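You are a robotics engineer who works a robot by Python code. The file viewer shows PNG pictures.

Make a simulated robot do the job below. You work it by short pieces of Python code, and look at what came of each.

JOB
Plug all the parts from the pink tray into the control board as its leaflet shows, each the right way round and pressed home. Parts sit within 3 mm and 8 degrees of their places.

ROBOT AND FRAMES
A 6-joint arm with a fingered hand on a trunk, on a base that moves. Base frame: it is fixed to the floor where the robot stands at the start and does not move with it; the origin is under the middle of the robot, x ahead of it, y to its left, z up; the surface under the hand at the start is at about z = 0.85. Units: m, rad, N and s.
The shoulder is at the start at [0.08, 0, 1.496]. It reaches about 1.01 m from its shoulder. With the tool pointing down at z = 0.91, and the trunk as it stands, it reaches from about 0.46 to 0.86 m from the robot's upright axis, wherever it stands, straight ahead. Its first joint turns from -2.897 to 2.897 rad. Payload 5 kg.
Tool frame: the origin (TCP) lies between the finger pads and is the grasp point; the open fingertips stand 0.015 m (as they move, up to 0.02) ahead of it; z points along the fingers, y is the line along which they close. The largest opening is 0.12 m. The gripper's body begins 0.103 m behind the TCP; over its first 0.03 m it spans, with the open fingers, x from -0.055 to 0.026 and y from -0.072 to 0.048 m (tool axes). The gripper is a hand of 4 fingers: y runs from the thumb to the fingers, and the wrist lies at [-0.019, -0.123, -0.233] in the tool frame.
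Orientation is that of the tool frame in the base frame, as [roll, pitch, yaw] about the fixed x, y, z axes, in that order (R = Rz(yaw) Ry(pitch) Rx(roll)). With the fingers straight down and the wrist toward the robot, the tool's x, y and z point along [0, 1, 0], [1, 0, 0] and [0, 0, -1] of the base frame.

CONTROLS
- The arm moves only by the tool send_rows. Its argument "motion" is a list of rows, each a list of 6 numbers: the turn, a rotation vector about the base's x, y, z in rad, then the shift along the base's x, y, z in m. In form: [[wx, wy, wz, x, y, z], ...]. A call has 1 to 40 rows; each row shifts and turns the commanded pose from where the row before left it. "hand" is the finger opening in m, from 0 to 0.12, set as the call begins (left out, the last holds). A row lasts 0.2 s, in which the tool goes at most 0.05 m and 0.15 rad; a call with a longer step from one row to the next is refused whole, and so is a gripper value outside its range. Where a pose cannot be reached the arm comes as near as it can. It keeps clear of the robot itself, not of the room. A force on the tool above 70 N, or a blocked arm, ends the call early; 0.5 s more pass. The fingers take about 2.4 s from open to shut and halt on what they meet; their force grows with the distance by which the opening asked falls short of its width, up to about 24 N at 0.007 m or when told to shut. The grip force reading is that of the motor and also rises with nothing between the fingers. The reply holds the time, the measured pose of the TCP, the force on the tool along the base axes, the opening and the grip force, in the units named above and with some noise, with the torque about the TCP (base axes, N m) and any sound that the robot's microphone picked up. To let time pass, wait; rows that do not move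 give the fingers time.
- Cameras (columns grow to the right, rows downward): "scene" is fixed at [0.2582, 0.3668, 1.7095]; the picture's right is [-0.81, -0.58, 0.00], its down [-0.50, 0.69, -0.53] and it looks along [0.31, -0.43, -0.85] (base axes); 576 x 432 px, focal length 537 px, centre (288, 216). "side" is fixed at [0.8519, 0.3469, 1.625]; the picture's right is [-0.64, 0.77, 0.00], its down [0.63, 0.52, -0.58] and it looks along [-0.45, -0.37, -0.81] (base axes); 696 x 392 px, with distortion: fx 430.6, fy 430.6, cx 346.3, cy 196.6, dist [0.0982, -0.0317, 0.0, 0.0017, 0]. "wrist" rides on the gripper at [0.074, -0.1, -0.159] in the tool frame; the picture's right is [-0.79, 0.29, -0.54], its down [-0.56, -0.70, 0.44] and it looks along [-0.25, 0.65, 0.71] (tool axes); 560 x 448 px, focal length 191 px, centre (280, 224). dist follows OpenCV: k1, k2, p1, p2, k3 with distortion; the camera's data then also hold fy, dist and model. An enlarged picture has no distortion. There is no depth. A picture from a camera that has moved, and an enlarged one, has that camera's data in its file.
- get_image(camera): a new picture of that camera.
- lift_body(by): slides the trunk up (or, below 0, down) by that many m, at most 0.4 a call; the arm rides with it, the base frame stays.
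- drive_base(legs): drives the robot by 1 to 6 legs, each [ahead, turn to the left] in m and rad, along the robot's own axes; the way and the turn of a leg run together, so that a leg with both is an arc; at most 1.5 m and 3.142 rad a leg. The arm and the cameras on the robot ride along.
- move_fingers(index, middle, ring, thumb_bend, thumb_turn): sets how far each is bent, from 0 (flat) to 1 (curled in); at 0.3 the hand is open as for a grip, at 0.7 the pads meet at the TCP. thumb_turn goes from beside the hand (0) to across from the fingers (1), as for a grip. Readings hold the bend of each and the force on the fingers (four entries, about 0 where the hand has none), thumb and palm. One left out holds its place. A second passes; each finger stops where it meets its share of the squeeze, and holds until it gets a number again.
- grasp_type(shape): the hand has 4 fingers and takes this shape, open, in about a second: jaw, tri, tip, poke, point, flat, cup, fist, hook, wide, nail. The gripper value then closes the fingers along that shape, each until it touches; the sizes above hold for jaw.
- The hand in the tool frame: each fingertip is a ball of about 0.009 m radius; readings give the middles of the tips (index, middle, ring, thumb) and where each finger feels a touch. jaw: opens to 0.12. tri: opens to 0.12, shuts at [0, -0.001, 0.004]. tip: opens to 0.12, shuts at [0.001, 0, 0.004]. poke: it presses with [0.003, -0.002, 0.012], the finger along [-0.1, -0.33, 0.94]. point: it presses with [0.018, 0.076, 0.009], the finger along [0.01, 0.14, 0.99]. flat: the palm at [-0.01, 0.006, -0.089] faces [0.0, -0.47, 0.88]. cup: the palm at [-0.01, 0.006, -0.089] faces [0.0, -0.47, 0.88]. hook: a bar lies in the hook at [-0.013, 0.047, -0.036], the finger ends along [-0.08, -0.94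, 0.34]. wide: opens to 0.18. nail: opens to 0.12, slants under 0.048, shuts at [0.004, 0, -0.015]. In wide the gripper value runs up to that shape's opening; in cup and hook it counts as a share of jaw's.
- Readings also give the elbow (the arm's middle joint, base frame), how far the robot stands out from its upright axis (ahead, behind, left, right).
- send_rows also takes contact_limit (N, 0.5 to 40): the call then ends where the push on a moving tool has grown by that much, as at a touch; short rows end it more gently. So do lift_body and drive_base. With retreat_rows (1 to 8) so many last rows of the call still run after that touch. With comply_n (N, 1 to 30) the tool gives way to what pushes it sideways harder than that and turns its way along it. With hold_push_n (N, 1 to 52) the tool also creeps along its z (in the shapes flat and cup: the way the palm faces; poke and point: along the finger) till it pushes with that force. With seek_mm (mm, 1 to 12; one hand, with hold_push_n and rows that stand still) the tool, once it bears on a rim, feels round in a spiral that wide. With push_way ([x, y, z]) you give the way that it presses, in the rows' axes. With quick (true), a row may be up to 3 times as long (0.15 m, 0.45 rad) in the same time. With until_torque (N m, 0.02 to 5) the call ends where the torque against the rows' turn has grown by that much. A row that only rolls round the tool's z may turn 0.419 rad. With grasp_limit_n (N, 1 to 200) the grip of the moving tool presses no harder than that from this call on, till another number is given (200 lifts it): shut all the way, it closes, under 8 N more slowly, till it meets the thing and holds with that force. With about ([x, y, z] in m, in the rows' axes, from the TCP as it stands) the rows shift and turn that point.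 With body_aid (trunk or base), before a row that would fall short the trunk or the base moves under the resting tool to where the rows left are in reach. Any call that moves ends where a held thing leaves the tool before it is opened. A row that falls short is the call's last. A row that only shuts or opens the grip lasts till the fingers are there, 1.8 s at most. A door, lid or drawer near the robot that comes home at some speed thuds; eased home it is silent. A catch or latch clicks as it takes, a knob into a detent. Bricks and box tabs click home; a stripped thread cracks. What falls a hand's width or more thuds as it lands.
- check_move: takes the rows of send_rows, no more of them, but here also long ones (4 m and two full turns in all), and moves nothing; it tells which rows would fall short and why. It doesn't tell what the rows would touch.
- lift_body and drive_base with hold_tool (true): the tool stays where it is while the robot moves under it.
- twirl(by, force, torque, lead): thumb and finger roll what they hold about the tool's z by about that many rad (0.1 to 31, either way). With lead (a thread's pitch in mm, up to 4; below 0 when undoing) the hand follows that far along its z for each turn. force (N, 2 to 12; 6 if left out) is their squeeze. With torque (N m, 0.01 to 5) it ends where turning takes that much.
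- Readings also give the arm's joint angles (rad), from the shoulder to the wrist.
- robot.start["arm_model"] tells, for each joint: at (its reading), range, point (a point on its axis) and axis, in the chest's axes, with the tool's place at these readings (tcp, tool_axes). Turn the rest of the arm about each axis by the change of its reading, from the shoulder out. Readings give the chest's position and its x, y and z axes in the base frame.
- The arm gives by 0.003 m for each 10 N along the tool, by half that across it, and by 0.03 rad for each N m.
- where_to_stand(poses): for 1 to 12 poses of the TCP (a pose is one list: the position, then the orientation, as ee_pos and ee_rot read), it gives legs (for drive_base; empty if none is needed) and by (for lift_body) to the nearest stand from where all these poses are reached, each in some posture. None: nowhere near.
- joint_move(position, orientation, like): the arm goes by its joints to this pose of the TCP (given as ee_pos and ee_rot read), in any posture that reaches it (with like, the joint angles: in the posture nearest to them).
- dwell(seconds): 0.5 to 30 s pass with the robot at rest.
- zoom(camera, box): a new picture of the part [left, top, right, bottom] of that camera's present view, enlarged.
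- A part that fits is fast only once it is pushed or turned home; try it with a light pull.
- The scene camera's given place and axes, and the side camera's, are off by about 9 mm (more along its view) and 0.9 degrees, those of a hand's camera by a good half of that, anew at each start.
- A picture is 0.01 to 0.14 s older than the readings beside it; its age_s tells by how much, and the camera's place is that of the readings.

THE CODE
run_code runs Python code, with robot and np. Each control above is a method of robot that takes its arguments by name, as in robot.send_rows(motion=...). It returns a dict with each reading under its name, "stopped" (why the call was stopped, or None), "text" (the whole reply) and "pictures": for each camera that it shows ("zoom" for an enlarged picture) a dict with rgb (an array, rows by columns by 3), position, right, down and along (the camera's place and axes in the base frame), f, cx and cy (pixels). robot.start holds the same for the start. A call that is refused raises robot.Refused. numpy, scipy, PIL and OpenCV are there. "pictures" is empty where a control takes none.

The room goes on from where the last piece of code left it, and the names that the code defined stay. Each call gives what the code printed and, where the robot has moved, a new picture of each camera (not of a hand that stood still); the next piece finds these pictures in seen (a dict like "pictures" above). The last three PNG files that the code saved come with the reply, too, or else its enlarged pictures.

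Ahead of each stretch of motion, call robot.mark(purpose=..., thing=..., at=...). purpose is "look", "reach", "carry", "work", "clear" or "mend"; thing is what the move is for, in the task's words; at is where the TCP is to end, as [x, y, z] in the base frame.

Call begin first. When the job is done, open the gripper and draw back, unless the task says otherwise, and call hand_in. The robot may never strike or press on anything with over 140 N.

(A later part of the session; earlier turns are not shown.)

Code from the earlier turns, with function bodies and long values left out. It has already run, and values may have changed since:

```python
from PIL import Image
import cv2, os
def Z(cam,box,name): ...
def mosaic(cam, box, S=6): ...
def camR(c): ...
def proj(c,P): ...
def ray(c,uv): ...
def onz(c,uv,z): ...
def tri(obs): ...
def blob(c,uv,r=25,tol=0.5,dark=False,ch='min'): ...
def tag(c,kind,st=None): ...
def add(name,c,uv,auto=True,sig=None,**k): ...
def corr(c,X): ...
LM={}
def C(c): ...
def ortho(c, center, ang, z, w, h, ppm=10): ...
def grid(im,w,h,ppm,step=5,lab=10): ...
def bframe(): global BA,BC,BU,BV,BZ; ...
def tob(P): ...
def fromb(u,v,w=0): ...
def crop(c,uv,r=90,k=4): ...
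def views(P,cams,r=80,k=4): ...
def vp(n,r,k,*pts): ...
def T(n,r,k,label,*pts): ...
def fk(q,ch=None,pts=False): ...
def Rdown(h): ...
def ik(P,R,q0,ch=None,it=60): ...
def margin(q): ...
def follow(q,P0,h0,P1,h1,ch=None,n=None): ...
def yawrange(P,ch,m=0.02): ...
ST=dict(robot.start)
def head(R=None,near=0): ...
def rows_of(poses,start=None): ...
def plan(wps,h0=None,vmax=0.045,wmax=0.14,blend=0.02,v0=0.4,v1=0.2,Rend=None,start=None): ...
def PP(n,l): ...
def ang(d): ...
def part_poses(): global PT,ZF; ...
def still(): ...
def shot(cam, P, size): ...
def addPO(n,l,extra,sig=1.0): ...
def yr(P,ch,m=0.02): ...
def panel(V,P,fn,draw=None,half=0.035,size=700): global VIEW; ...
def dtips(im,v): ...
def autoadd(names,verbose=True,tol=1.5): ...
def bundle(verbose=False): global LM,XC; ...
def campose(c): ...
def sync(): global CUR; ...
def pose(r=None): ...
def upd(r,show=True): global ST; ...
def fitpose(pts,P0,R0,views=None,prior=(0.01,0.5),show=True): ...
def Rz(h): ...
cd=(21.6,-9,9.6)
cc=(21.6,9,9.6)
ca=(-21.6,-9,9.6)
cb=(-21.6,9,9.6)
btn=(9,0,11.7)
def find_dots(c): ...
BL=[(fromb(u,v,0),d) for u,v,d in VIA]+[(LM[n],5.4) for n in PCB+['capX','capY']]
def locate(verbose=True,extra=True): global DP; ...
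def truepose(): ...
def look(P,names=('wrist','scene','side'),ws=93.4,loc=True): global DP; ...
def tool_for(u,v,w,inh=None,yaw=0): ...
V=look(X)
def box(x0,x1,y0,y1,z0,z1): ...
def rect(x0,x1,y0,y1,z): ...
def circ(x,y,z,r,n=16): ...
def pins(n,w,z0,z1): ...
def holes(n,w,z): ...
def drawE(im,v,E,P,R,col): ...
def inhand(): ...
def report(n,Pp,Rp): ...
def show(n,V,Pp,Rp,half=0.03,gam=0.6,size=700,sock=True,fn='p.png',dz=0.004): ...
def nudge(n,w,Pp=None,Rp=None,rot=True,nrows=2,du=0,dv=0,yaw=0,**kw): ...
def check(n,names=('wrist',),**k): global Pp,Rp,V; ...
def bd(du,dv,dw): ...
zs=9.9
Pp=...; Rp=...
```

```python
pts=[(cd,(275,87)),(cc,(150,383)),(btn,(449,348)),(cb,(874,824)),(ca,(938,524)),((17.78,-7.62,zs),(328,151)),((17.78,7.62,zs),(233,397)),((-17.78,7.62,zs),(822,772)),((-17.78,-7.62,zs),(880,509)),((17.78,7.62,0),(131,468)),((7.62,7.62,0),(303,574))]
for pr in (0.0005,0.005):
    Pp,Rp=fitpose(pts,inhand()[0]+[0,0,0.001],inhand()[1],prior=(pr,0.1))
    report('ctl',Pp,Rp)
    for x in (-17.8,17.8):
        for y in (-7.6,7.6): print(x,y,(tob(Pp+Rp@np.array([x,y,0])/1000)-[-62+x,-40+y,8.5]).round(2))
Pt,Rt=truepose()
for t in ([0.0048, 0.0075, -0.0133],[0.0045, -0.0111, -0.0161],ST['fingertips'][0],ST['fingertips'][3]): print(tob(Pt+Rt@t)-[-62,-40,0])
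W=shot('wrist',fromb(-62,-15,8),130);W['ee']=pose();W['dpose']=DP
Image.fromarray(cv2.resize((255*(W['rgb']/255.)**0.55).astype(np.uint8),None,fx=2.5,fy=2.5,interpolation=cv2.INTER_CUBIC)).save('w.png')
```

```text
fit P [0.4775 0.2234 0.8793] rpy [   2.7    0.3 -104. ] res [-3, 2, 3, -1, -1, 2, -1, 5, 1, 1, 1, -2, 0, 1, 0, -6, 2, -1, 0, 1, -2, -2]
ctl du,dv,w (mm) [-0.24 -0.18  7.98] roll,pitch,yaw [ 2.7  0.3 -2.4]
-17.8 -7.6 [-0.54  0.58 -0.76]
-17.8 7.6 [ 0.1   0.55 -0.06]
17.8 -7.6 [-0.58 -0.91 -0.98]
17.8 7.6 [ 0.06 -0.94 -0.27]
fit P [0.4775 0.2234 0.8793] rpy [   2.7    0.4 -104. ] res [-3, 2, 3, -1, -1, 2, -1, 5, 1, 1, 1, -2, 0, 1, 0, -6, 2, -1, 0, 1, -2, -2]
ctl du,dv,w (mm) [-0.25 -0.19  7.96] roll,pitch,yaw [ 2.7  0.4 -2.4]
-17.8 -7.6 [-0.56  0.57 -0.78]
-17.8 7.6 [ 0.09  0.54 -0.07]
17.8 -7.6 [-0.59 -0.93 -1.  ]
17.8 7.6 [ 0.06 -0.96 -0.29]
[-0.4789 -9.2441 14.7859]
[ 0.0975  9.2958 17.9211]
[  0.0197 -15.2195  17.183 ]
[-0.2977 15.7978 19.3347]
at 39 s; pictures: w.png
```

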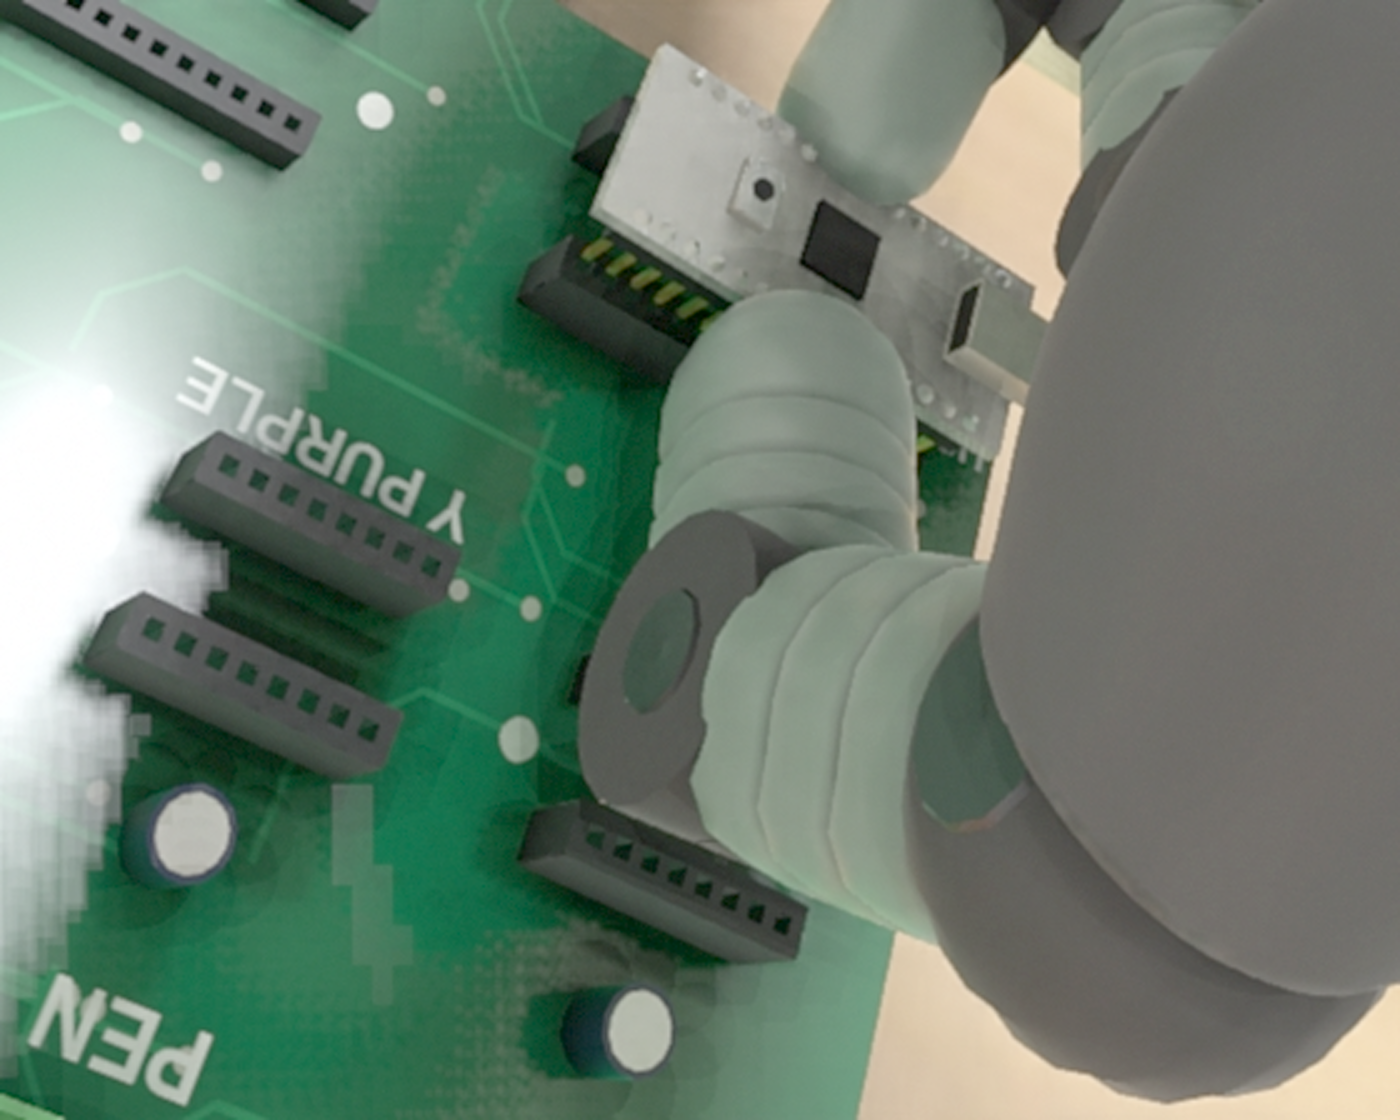

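```python
Pt,Rt=truepose();ab=(Pp-Pt).tolist()
r=upd(robot.send_rows(motion=[[0,0,np.radians(1.2),0,0,0.0004],[0,0,np.radians(1.0),0,0,0.0003]],about=ab,hand=0.0,grasp_limit_n=8))
r=upd(robot.send_rows(motion=[[0]*6],hand=0.027))
V=look(Pp+[0,0,0.004],('wrist',));Pp,Rp=fromb(-62,-40,8.3),Rz(np.degrees(BA));show('ctl',V,Pp,Rp,size=1000,half=0.025)
```

```text
t 39.8 P [0.4774 0.2283 0.8738] ee-P [-2.1 -0.1  0.6] head 168.05 tilt [ 0.81 -0.6 ] F [-1.3, 0.8, 5.4] M [-0.03, -0.02, -0.01] open 0.0127 grip 8.5 ff [15.6, 0.0, 0.0, 0.1, 9.8, 0.1] stopped None ['touch: [[0.0059, 0.0071, -0.0128], -, -, [0.0033, -0.0109, -0.0177]]']
t 41.7 P [0.4775 0.2283 0.8738] ee-P [-2.1 -0.   0.6] head 168.07 tilt [ 0.87 -0.63] F [-0.2, 0.1, 0.6] M [-0.01, 0.04, -0.01] open 0.0281 grip 0.0 ff [0.0, 0.1, 0.1, 0.0, 0.0, 0.0] stopped None ['mean force: [-0.24, -0.09, 0.73]']
locate n 24 median px 0.26 bad 1 dpose [ 2.1 -0.4 -0.8 -0.2 -0.2 -0.4]
at 42 s; pictures: scene, wrist, side, p.png
```

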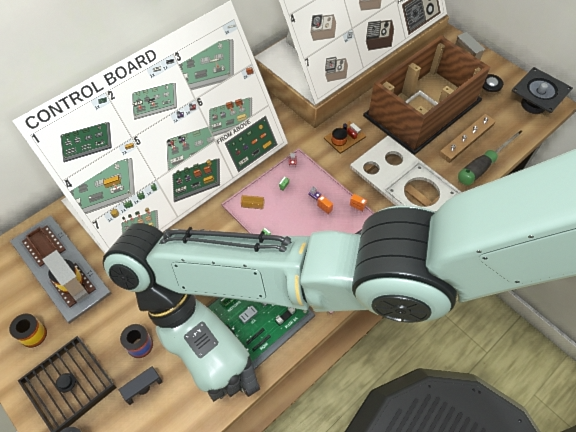

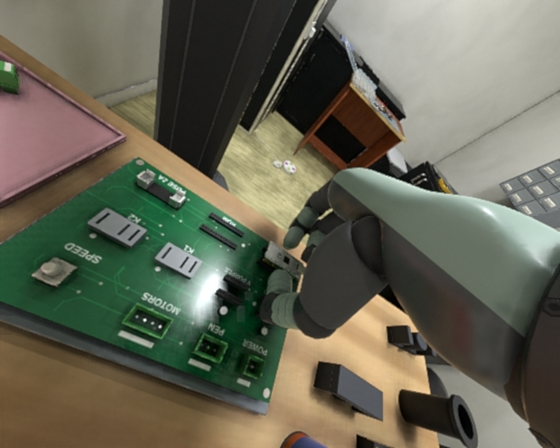

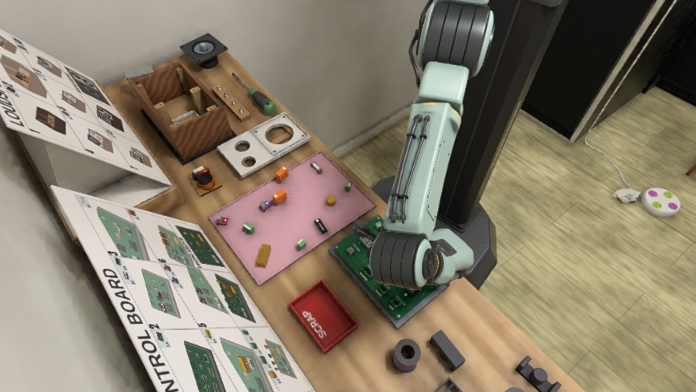

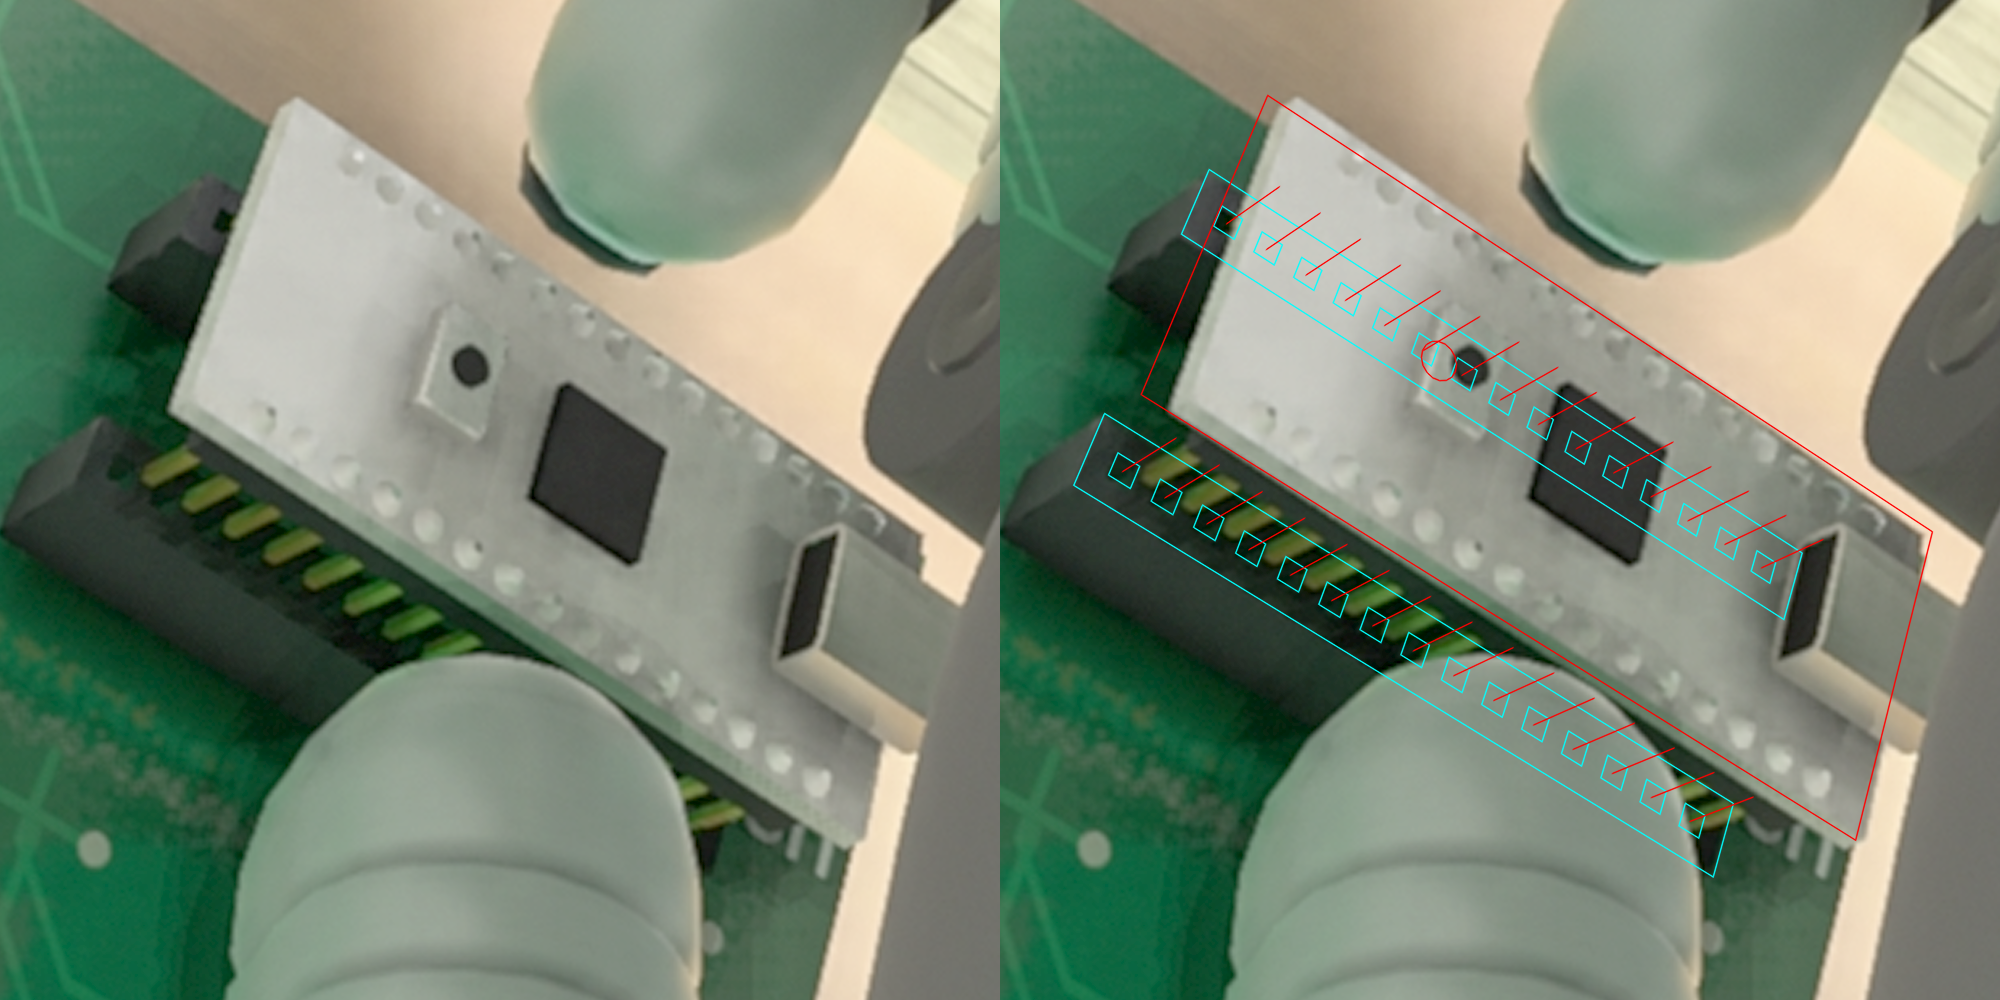

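```python
pts=[(cd,(298,98)),(cc,(184,405)),(btn,(470,365)),(cb,(867,838)),(ca,(921,537)),((17.78,-7.62,zs),(355,163)),((17.78,7.62,zs),(262,416)),((-17.78,7.62,zs),(816,780)),((-17.78,-7.62,zs),(870,519)),((17.78,7.62,0),(151,477)),((7.62,7.62,0),(312,580))]
Pp,Rp=fitpose(pts,Pp,Rp,prior=(0.001,0.1));report('ctl',Pp,Rp)
for x in (-17.8,17.8):
    for y in (-7.6,7.6): print(x,y,(tob(Pp+Rp@np.array([x,y,0])/1000)-[-62+x,-40+y,8.5]).round(2))
robot.mark(purpose='work',thing='controller',at=(fromb(-62,-40,12.6-5)).tolist())
r=upd(robot.send_rows(motion=[[0,0,0,0,0,0.006],[0,0,0,0,0,0.008]]))
r=upd(robot.send_rows(motion=[[0]*6],hand=0.0,grasp_limit_n=8));print(r['fingertips'])
V=look(Pp+[0,0,0.012],('wrist',));show('ctl',V,Pp,Rp,size=1000,half=0.03,dz=0.012)
Pt,Rt=truepose()
for t in (ST['fingertips'][0],ST['fingertips'][3]): print(tob(Pt+Rt@t)-[-62,-40,0])
```

```text
fit P [0.4773 0.2239 0.879 ] rpy [   1.9   -4.3 -100.1] res [-1, 3, 4, -3, 0, 3, -4, 2, 3, -2, -3, -2, 2, 1, 1, -2, 2, 0, -2, 0, -2, 0]
ctl du,dv,w (mm) [-0.76 -0.43  7.71] roll,pitch,yaw [ 1.9 -4.3  1.5]
-17.8 -7.6 [-0.49 -0.89 -2.37]
-17.8 7.6 [-0.92 -0.9  -1.86]
17.8 -7.6 [-0.6   0.03  0.28]
17.8 7.6 [-1.03  0.02  0.79]
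t 42.6 P [0.477  0.2282 0.8852] ee-P [-2.7 -0.3 -0.6] head 167.96 tilt [ 0.8  -0.52] F [0.0, 0.2, -0.3] M [-0.02, -0.01, -0.02] open 0.0275 grip 0.1 ff [0.0, 0.0, 0.1, 0.0, 0.0, 0.0] stopped None []
t 44.3 P [0.4773 0.2282 0.8852] ee-P [-2.8 -0.2 -0.6] head 167.95 tilt [ 0.8  -0.54] F [0.7, 0.6, 0.3] M [0.0, 0.0, 0.0] open 0.0 grip 4.5 ff [0.0, 0.0, 0.0, 0.0, 0.0, 0.0] stopped None ['mean force: [-0.04, 0.09, 0.12]']
[[0.0052, 0.0074, -0.0146], [-0.0109, -0.0044, -0.0555], [-0.0334, -0.0082, -0.0657], [0.003, -0.0097, -0.0162]]
locate n 25 median px 0.26 bad 0 dpose [ 0.7 -1.5  1.  -0.  -0.1 -0.1]
[ 0.2344 -8.945  28.3091]
[-1.8478  8.1416 30.186 ]
at 45 s; pictures: scene, wrist, side, p.png
```

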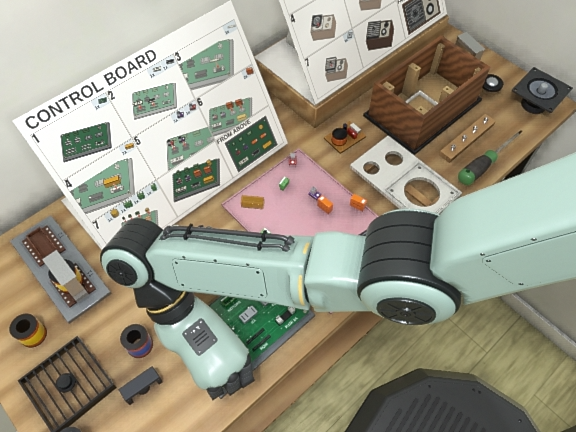

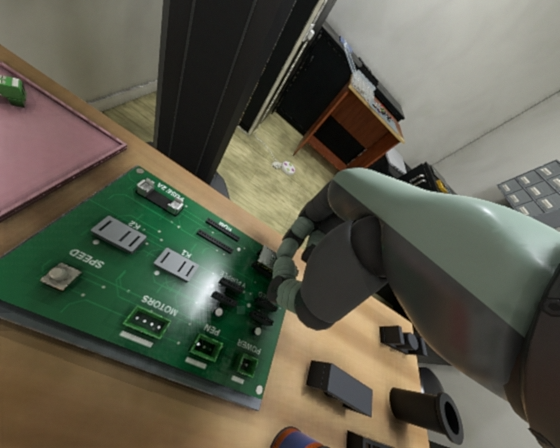

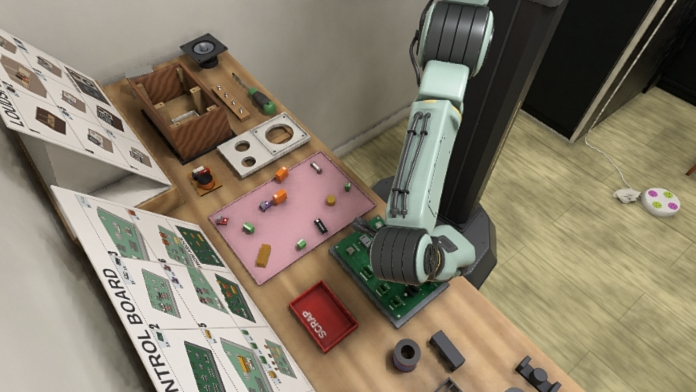

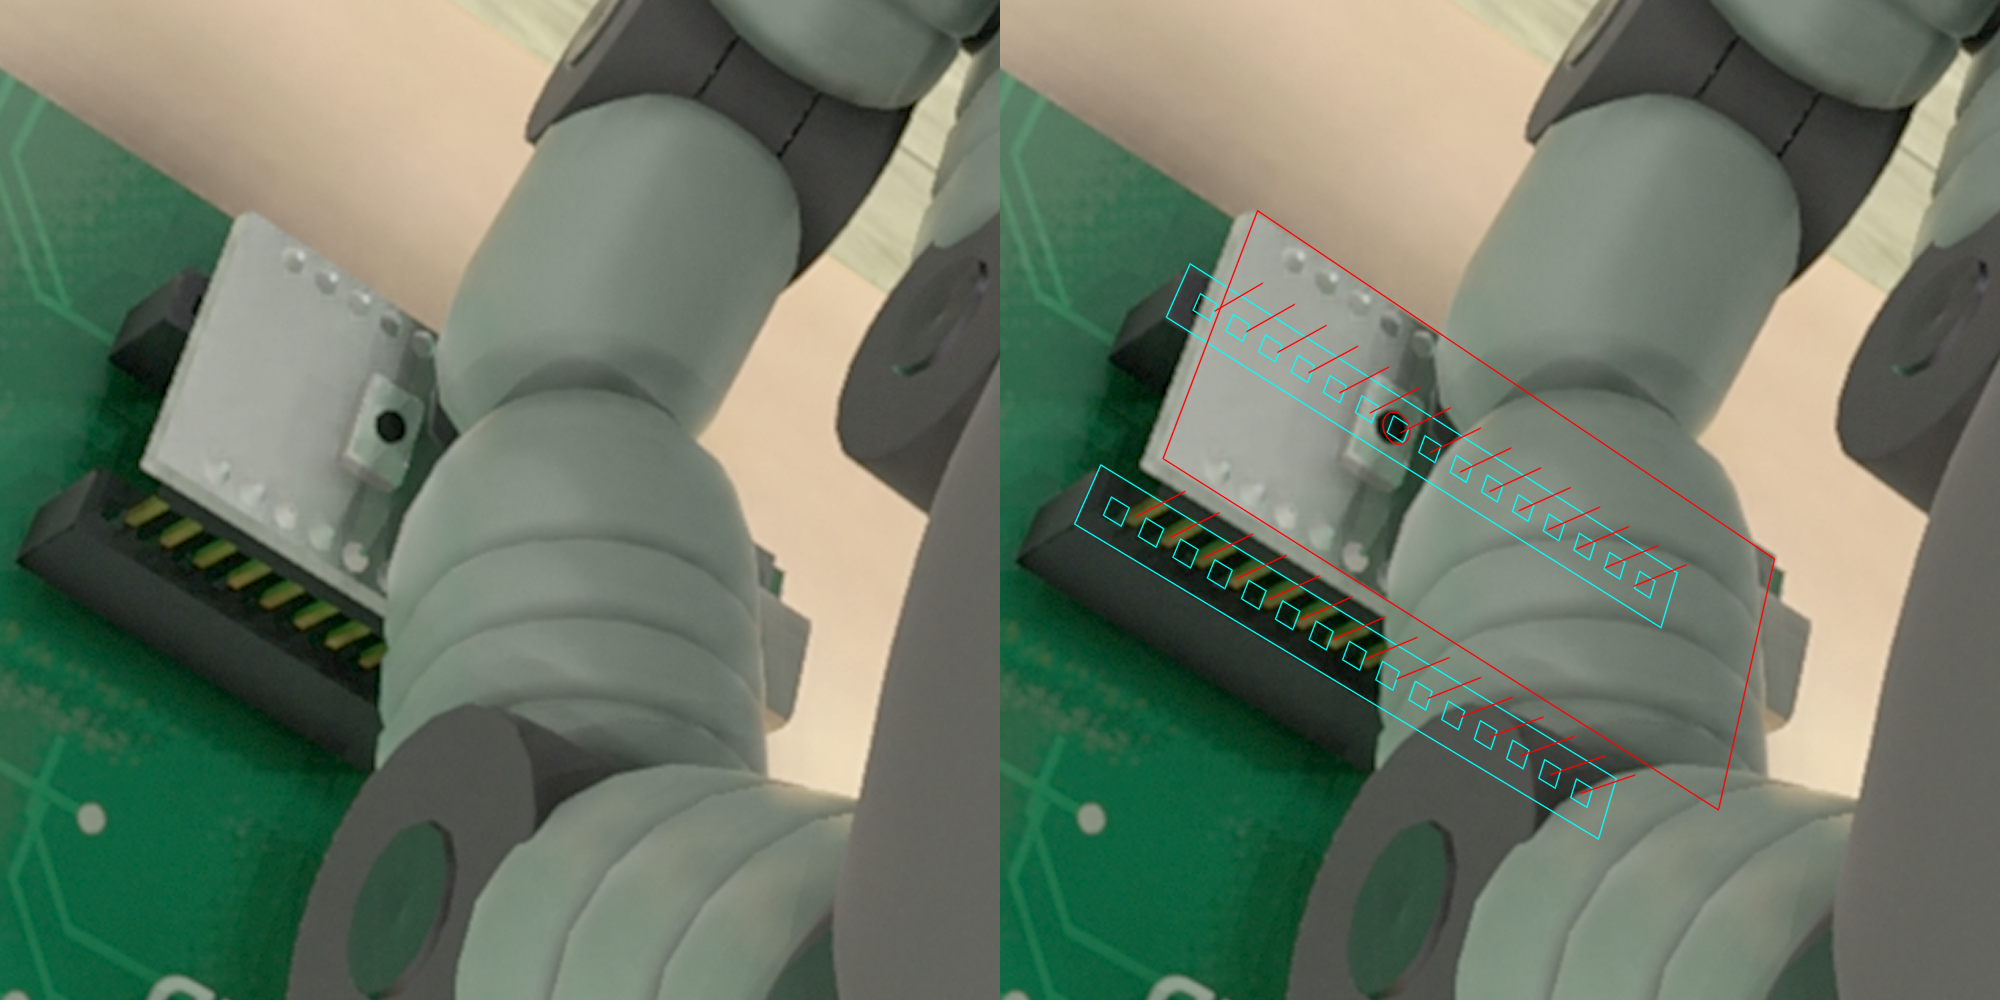

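```python
r=upd(robot.send_rows(motion=[bd(1.2,0.3,-1.0)]+[bd(0,0,-1.5)]*12,contact_limit=30));print(r['fingertips'])
V=look(Pp+[0,0,0.008],('wrist',));show('ctl',V,fromb(-62,-40,3),Rz(np.degrees(BA)),size=1000,half=0.03,dz=0.012)
Pt,Rt=truepose()
for t in (ST['fingertips'][0],ST['fingertips'][3]): print(tob(Pt+Rt@t)-[-62,-40,0])
```

```text
t 47.4 P [0.4769 0.228  0.8748] ee-P [-0.5  1.1  2.1] head 167.93 tilt [ 0.89 -0.69] F [-3.4, 2.1, 24.8] M [-0.18, 0.14, -0.05] open 0.0 grip 8.9 ff [29.1, 0.1, 0.0, 0.1, 0.0, 0.0] stopped None ['touch: [[0.0077, 0.0035, -0.0116], -, -, -]', 'heard: snap']
[[0.0055, 0.0047, -0.0169], [-0.0109, -0.0031, -0.07], [-0.033, -0.0052, -0.0786], [0.0029, -0.0093, -0.0175]]
locate n 22 median px 0.20 bad 0 dpose [ 1.6  0.4  0.8  0.9 -0.6  1.2]
[ 1.0772 -5.6404 21.546 ]
[-1.4138  8.3683 22.3654]
at 47 s; pictures: scene, wrist, side, p.png
```

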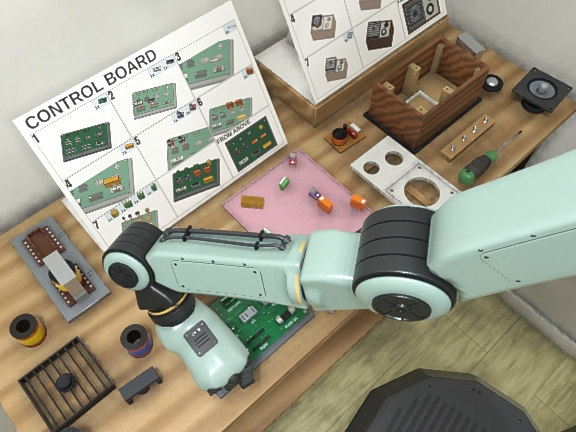

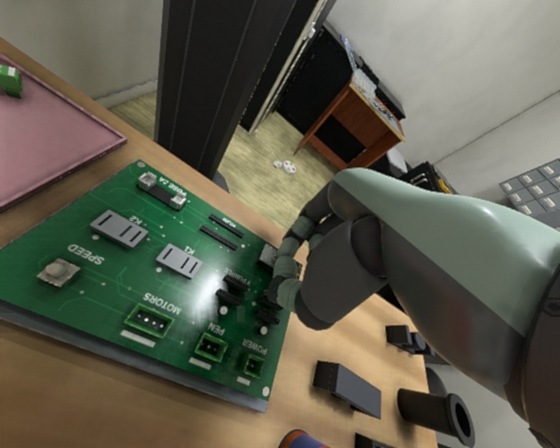

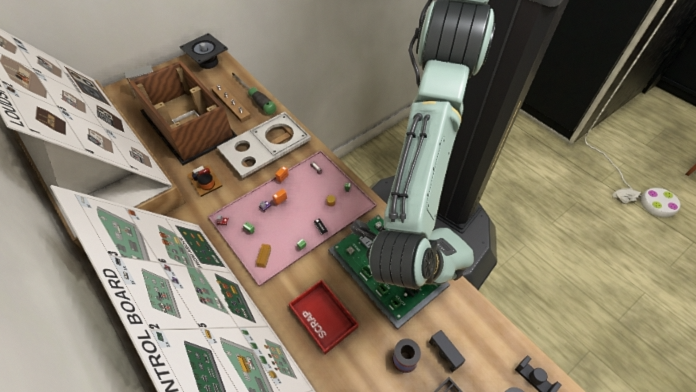

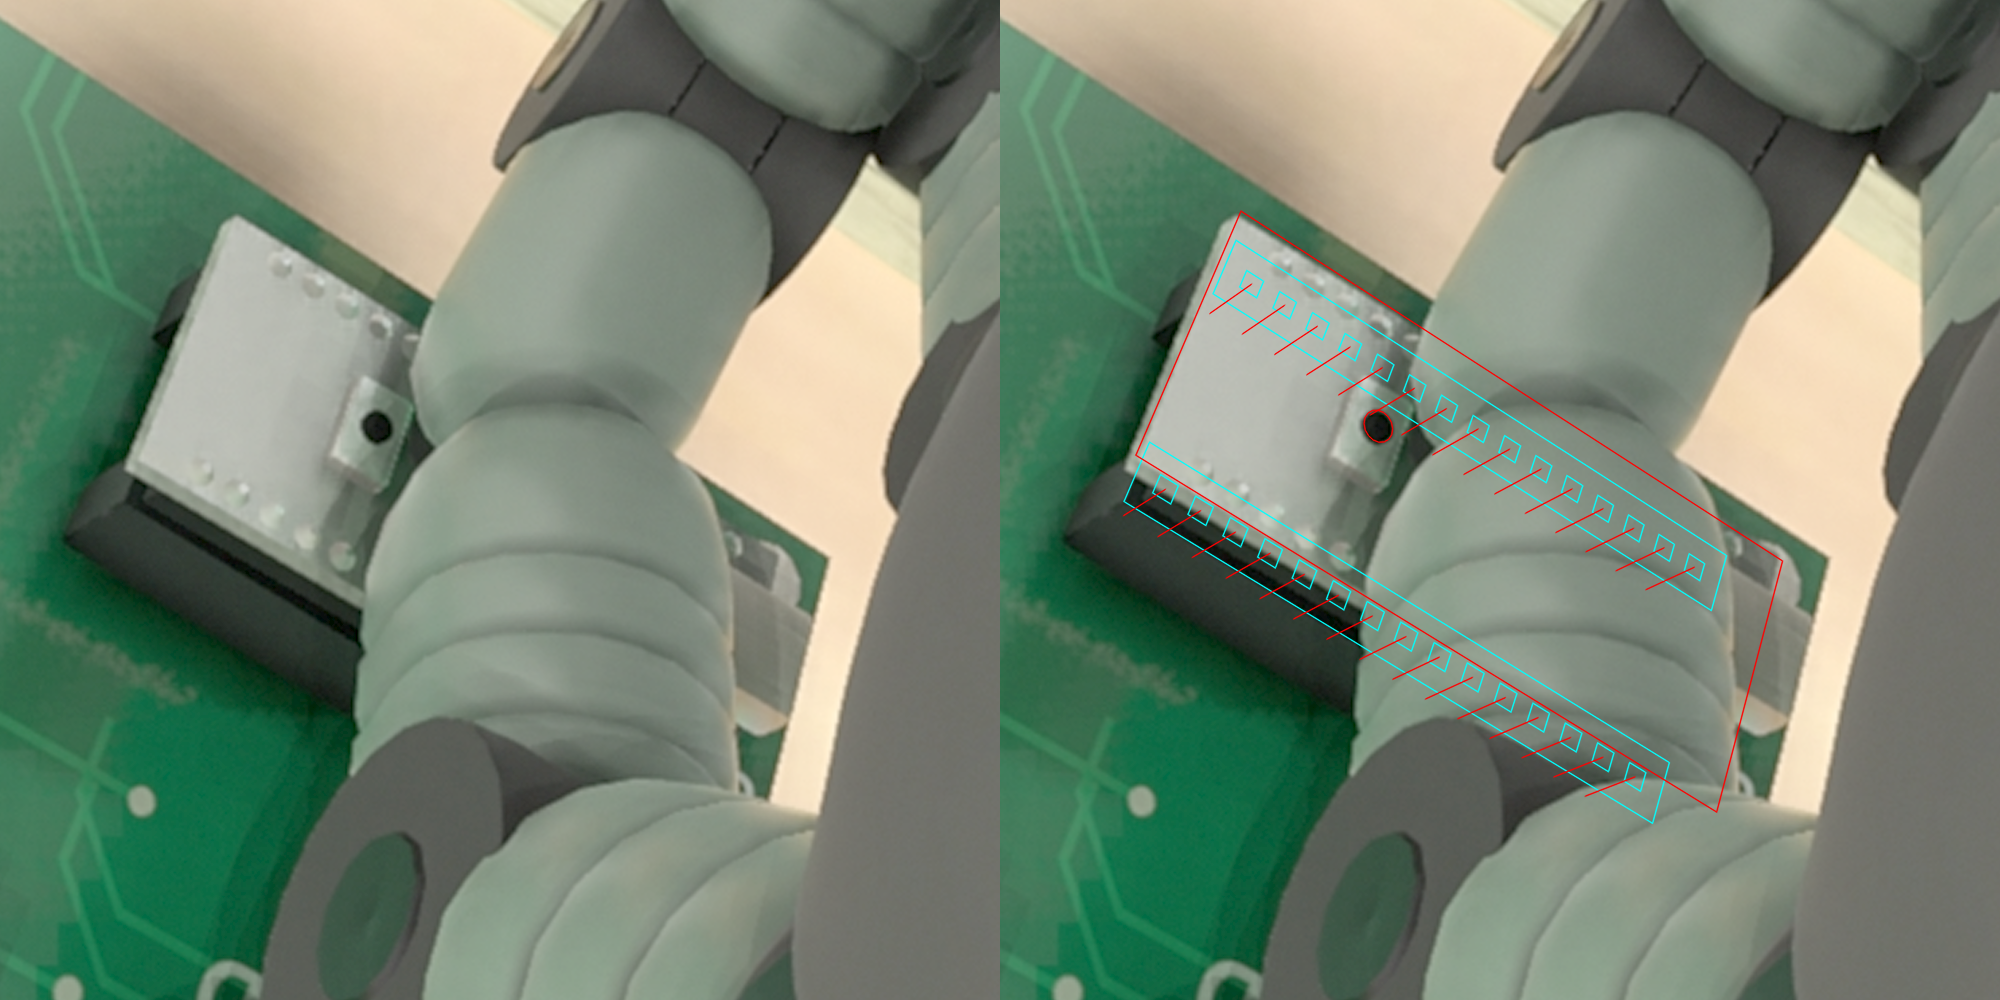

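```python
g,h=PT['rom'];print(g,h)
hg=h+90;Rg=Rdown(hg);G=np.r_[g[:2],0]+Rz(h)@[-0.0015,0,0]-Rg@[0.0040,-0.0005,0]
robot.mark(purpose='reach',thing='ROM chip',at=[float(G[0]),float(G[1]),0.848])
P,R=pose()
ps=plan([(P+[0,-0.005,0.026],158),(np.r_[G[:2]+[-0.008,0.075],0.893],140),(np.r_[G[:2]+[0,0.003],0.878],hg-3),(np.r_[G[:2],0.872],hg)],h0=168,blend=0.015)
rows=rows_of(ps);rows[0][5]+=0.004
print(len(rows),robot.check_move(motion=rows)['text'].split('\n')[0])
r=upd(robot.send_rows(motion=rows,hand=0.026));print(G,r['fingertips'])
P,R=pose();X=P+R@[0.003,-0.015,-0.005]
V=look(X,ws=130);panel(V,X,'p.png',None,half=0.05,size=660);
```

```text
[ 0.5188 -0.0077  0.8609] 70.55782920143668
10 every row is in reach
t 49.9 P [ 0.5187 -0.0085  0.868 ] ee-P [-1.5  0.7 -0.2] head 160.39 tilt [-0.4  -0.12] F [1.1, 0.6, 0.3] M [-0.03, 0.01, 0.01] open 0.0266 grip 0.0 ff [0.0, 0.0, 0.0, 0.1, 0.0, 0.1] stopped None []
[ 0.5191 -0.0052  0.    ] [[0.0038, 0.0225, -0.0146], [-0.0119, -0.0056, -0.0567], [-0.0329, -0.0089, -0.0655], [0.0032, -0.0229, -0.0162]]
locate: too few 2
at 50 s; pictures: scene, wrist, side, p.png
```

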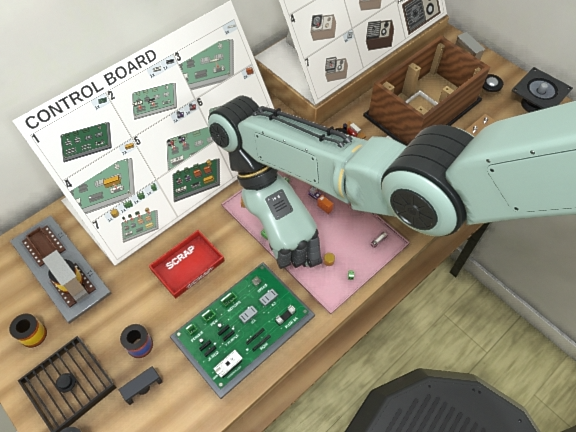

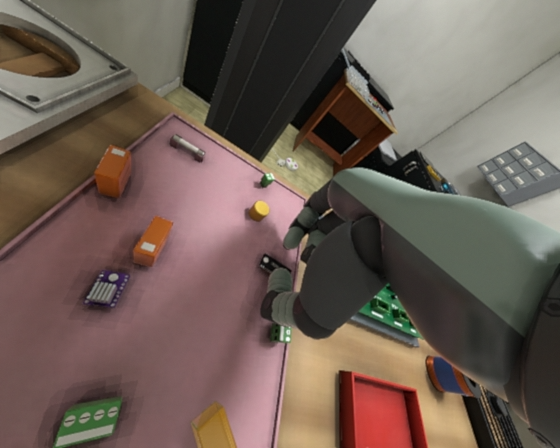

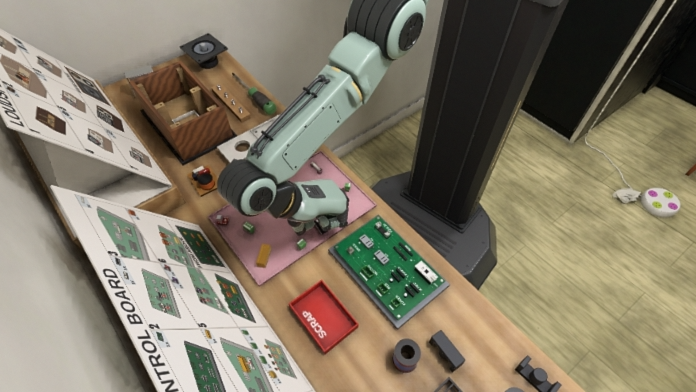

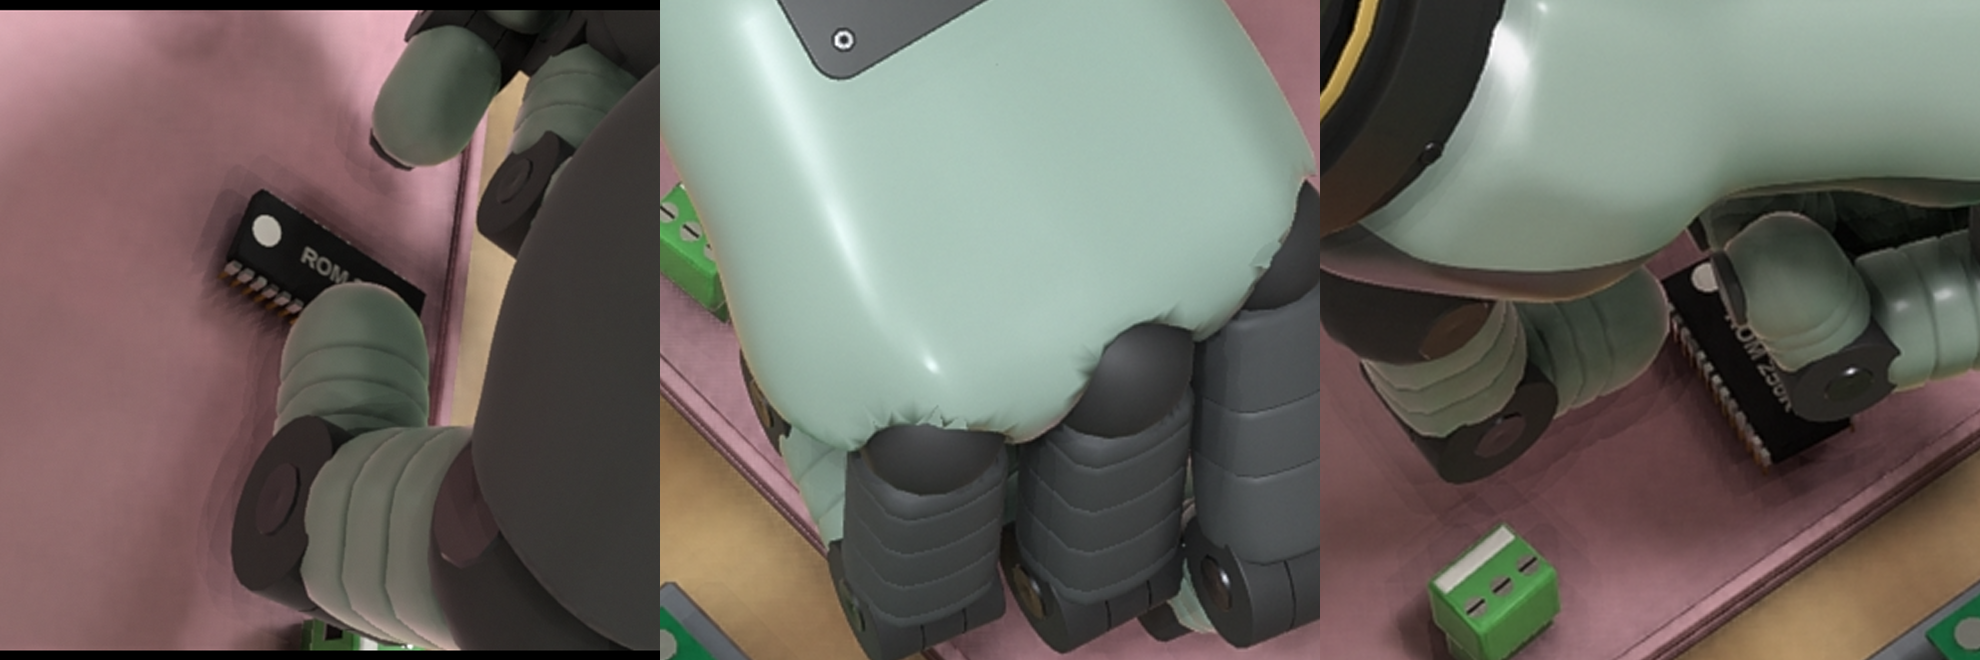

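```python
P,R=pose()
def onplane(v,XY,n,d):
    dd=ray(v,(XY[0]%v['size'],XY[1]));t=(d-n@v['position'])/(n@dd);return v['position']+t*dd
for v,XY,xs in ((VIEW[0],(277,499),(0.013,0.015,0.017)),(VIEW[2],(1497,432),(-0.007,-0.009,-0.011))):
    for x in xs: print(R.T@(onplane(v,XY,R[:,0],R[:,0]@P+x)-P)*1000)
g3,h3=PT['p3']
Pg=np.r_[G[:2],0.848]
for sx in (-1,1):
    for sy in (-1,1): print('p3 corner in tool',Rg.T@(g3+Rz(h3)@np.array([sx*7.6,sy*6.3,0])/1000-Pg)*1000)
X=g+Rz(h)@[-0.0146,0,0];print('dot pred',proj(VIEW[0],LM['romdot']),'seen (266,230)',onz(VIEW[0],(266,230),LM['romdot'][2])-LM['romdot'])
print(Rz(h).T@(LM['romdot']-g)*1000)
```

```text
[ 13.     -49.6789 -27.6639]
[ 15.     -51.2214 -31.912 ]
[ 17.     -52.7639 -36.16  ]
[ -7.     -45.2141 -15.2479]
[ -9.     -45.89   -18.6974]
[-11.     -46.5659 -22.147 ]
p3 corner in tool [-27.8475 -61.834  -25.2184]
p3 corner in tool [-15.5832 -64.7231 -25.2184]
p3 corner in tool [-24.3622 -47.039  -25.2184]
p3 corner in tool [-12.0979 -49.9281 -25.2184]
dot pred [269.8912 236.5295] seen (266,230) [-0.001  -0.0008  0.    ]
[-14.3721   0.0267   0.467 ]
at 50 s; pictures: none, as the robot has not moved
```

```python
TL={'romdot':5.4,'red':4.6,'pur':4.6,'rel1':5.95,'rel2':5.95}
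BL0=list(BL)
def setBL(gone=()):
    global BL
    BL=BL0+[(LM[n],d) for n,d in TL.items() if n not in gone]
setBL();locate()
Pt,Rt=truepose();print(Pt)
hg=h+90-2;Rg=Rdown(hg);G=np.r_[g[:2],0]+Rz(h)@[-0.003,0,0]-Rg@[0.0036,-0.0003,0];print(G)
ps=[(np.r_[Pt[:2]*0.3+G[:2]*0.7,0.8665],Rg),(np.r_[G[:2],0.863],Rg)]+[(np.r_[G[:2],z],Rg) for z in (0.858,0.853,0.8505,0.849,0.848,0.847)]
r=upd(robot.send_rows(motion=rows_of(ps,(Pt,Rt)),contact_limit=2.0))
P,R=pose();X=P+R@[0.003,-0.015,-0.012]
V=look(X,ws=130,names=('wrist','side'));panel(V,X,'p.png',dtips,half=0.05,size=900);
```

```text
locate n 6 median px 0.49 bad 1 dpose [ 3.4  0.7 -0.4  0.8  0.6 -0.1]
[ 0.5194 -0.0079  0.8678]
[ 0.5188 -0.0071  0.    ]
t 51.7 P [ 0.5172 -0.0048  0.8472] ee-P [-1.4 -0.2  1.4] head 158.89 tilt [0.03 0.22] F [-0.5, -0.4, 0.9] M [0.02, 0.03, -0.03] open 0.027 grip 0.0 ff [1.1, 0.0, 0.0, 0.1, 0.0, 0.1] stopped None ['touch: [[0.0084, 0.0161, -0.0059], -, -, -]']
locate n 5 median px 0.35 bad 2 dpose [ 1.9 -1.6 -0.8  0.6 -0.5  0.5]
at 52 s; pictures: scene, wrist, side, p.png
```

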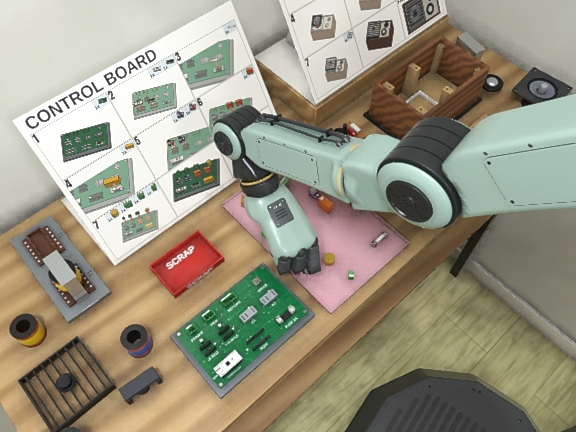

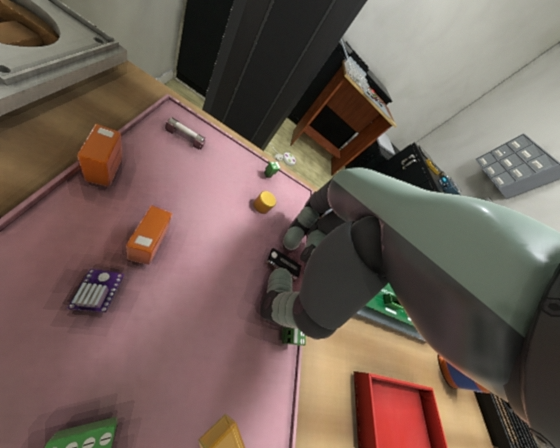

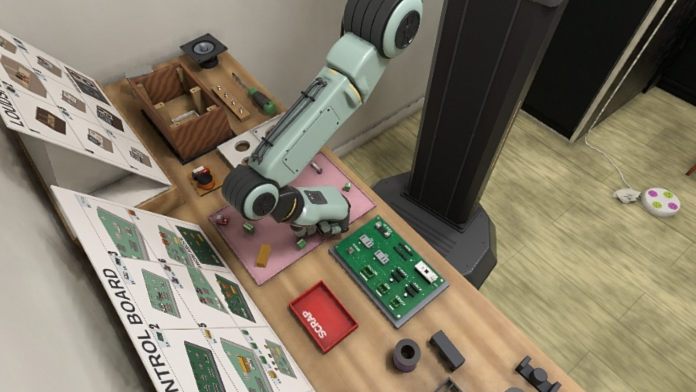

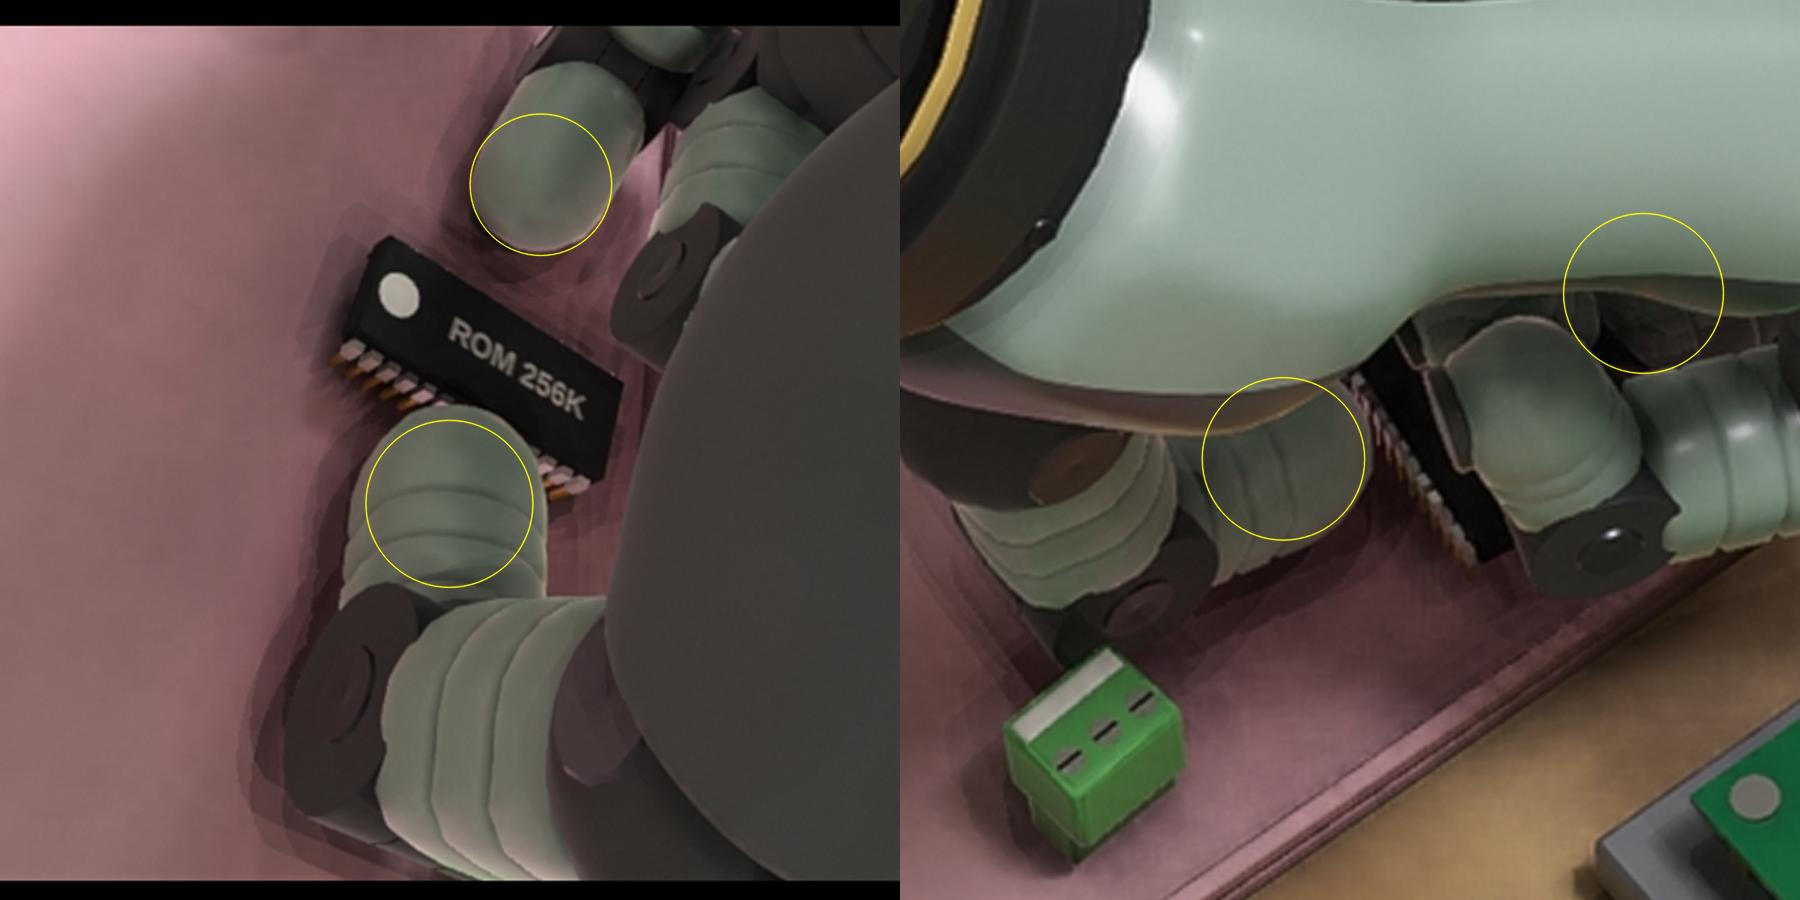

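```python
r=upd(robot.send_rows(motion=[[0,0,0,0.0007,-0.0004,0],[0]*6,[0]*6],hand=0.0,grasp_limit_n=5,hold_push_n=3));print(r['fingertips'])
P,R=pose();X=P+R@[0.003,0,-0.012]
V=look(X,names=('wrist',));a=panel(V,X,None,None,half=0.03,size=900)
if 0.006<r['opening']<0.016:
    robot.mark(purpose='carry',thing='ROM chip',at=fromb(0,-40,-0.5).tolist())
    r=upd(robot.send_rows(motion=[[0,0,0,0,0,0.004],[0,0,0,0,0,0.008],[0,0,0,0,0,0.008]]));print(r['fingertips'])
    P,R=pose();X=P+R@[0.003,0,-0.012]
    V=look(X,names=('wrist',));b=panel(V,X,None,None,half=0.03,size=900);a=np.hstack([b,a])
Image.fromarray((255*(a/255.)**0.7).astype(np.uint8)).save('p.png')
```

```text
t 54.2 P [ 0.5194 -0.0065  0.8473] ee-P [-1.7  0.5  1.4] head 158.84 tilt [0.11 0.16] F [0.7, -0.2, 2.8] M [0.01, 0.02, 0.01] open 0.0094 grip 5.1 ff [6.5, 0.0, 0.0, 0.0, 7.1, 0.0] stopped None ['mean force: [0.52, -0.36, 3.34]', 'touch: [[0.0031, 0.0031, -0.0095], -, -, [0.0034, -0.0117, -0.0143]]']
[[0.0056, 0.0113, -0.0148], [-0.0102, -0.0032, -0.0653], [-0.0324, -0.0067, -0.0736], [0.003, -0.0202, -0.016]]
locate n 5 median px 0.33 bad 2 dpose [ 3.6 -1.7 -0.   0.  -0.2  0.5]
t 55.3 P [ 0.5174 -0.0045  0.8669] ee-P [-1.1  0.3  0.9] head 158.78 tilt [0.08 0.24] F [0.5, -0.3, -0.2] M [0.02, -0.02, -0.01] open 0.0092 grip 4.4 ff [5.3, 0.0, 0.0, 0.1, 5.3, 0.1] stopped None ['touch: [[0.0024, 0.0038, -0.0112], -, -, [0.003, -0.0123, -0.014]]']
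[[0.0051, 0.0109, -0.014], [-0.0111, -0.0031, -0.0676], [-0.0326, -0.0062, -0.0755], [0.003, -0.0202, -0.016]]
locate n 6 median px 3.12 bad 3 dpose [ 0.1 -2.8  1.1  0.8 -0.5 -0. ]
at 55 s; pictures: scene, wrist, side, p.png
```

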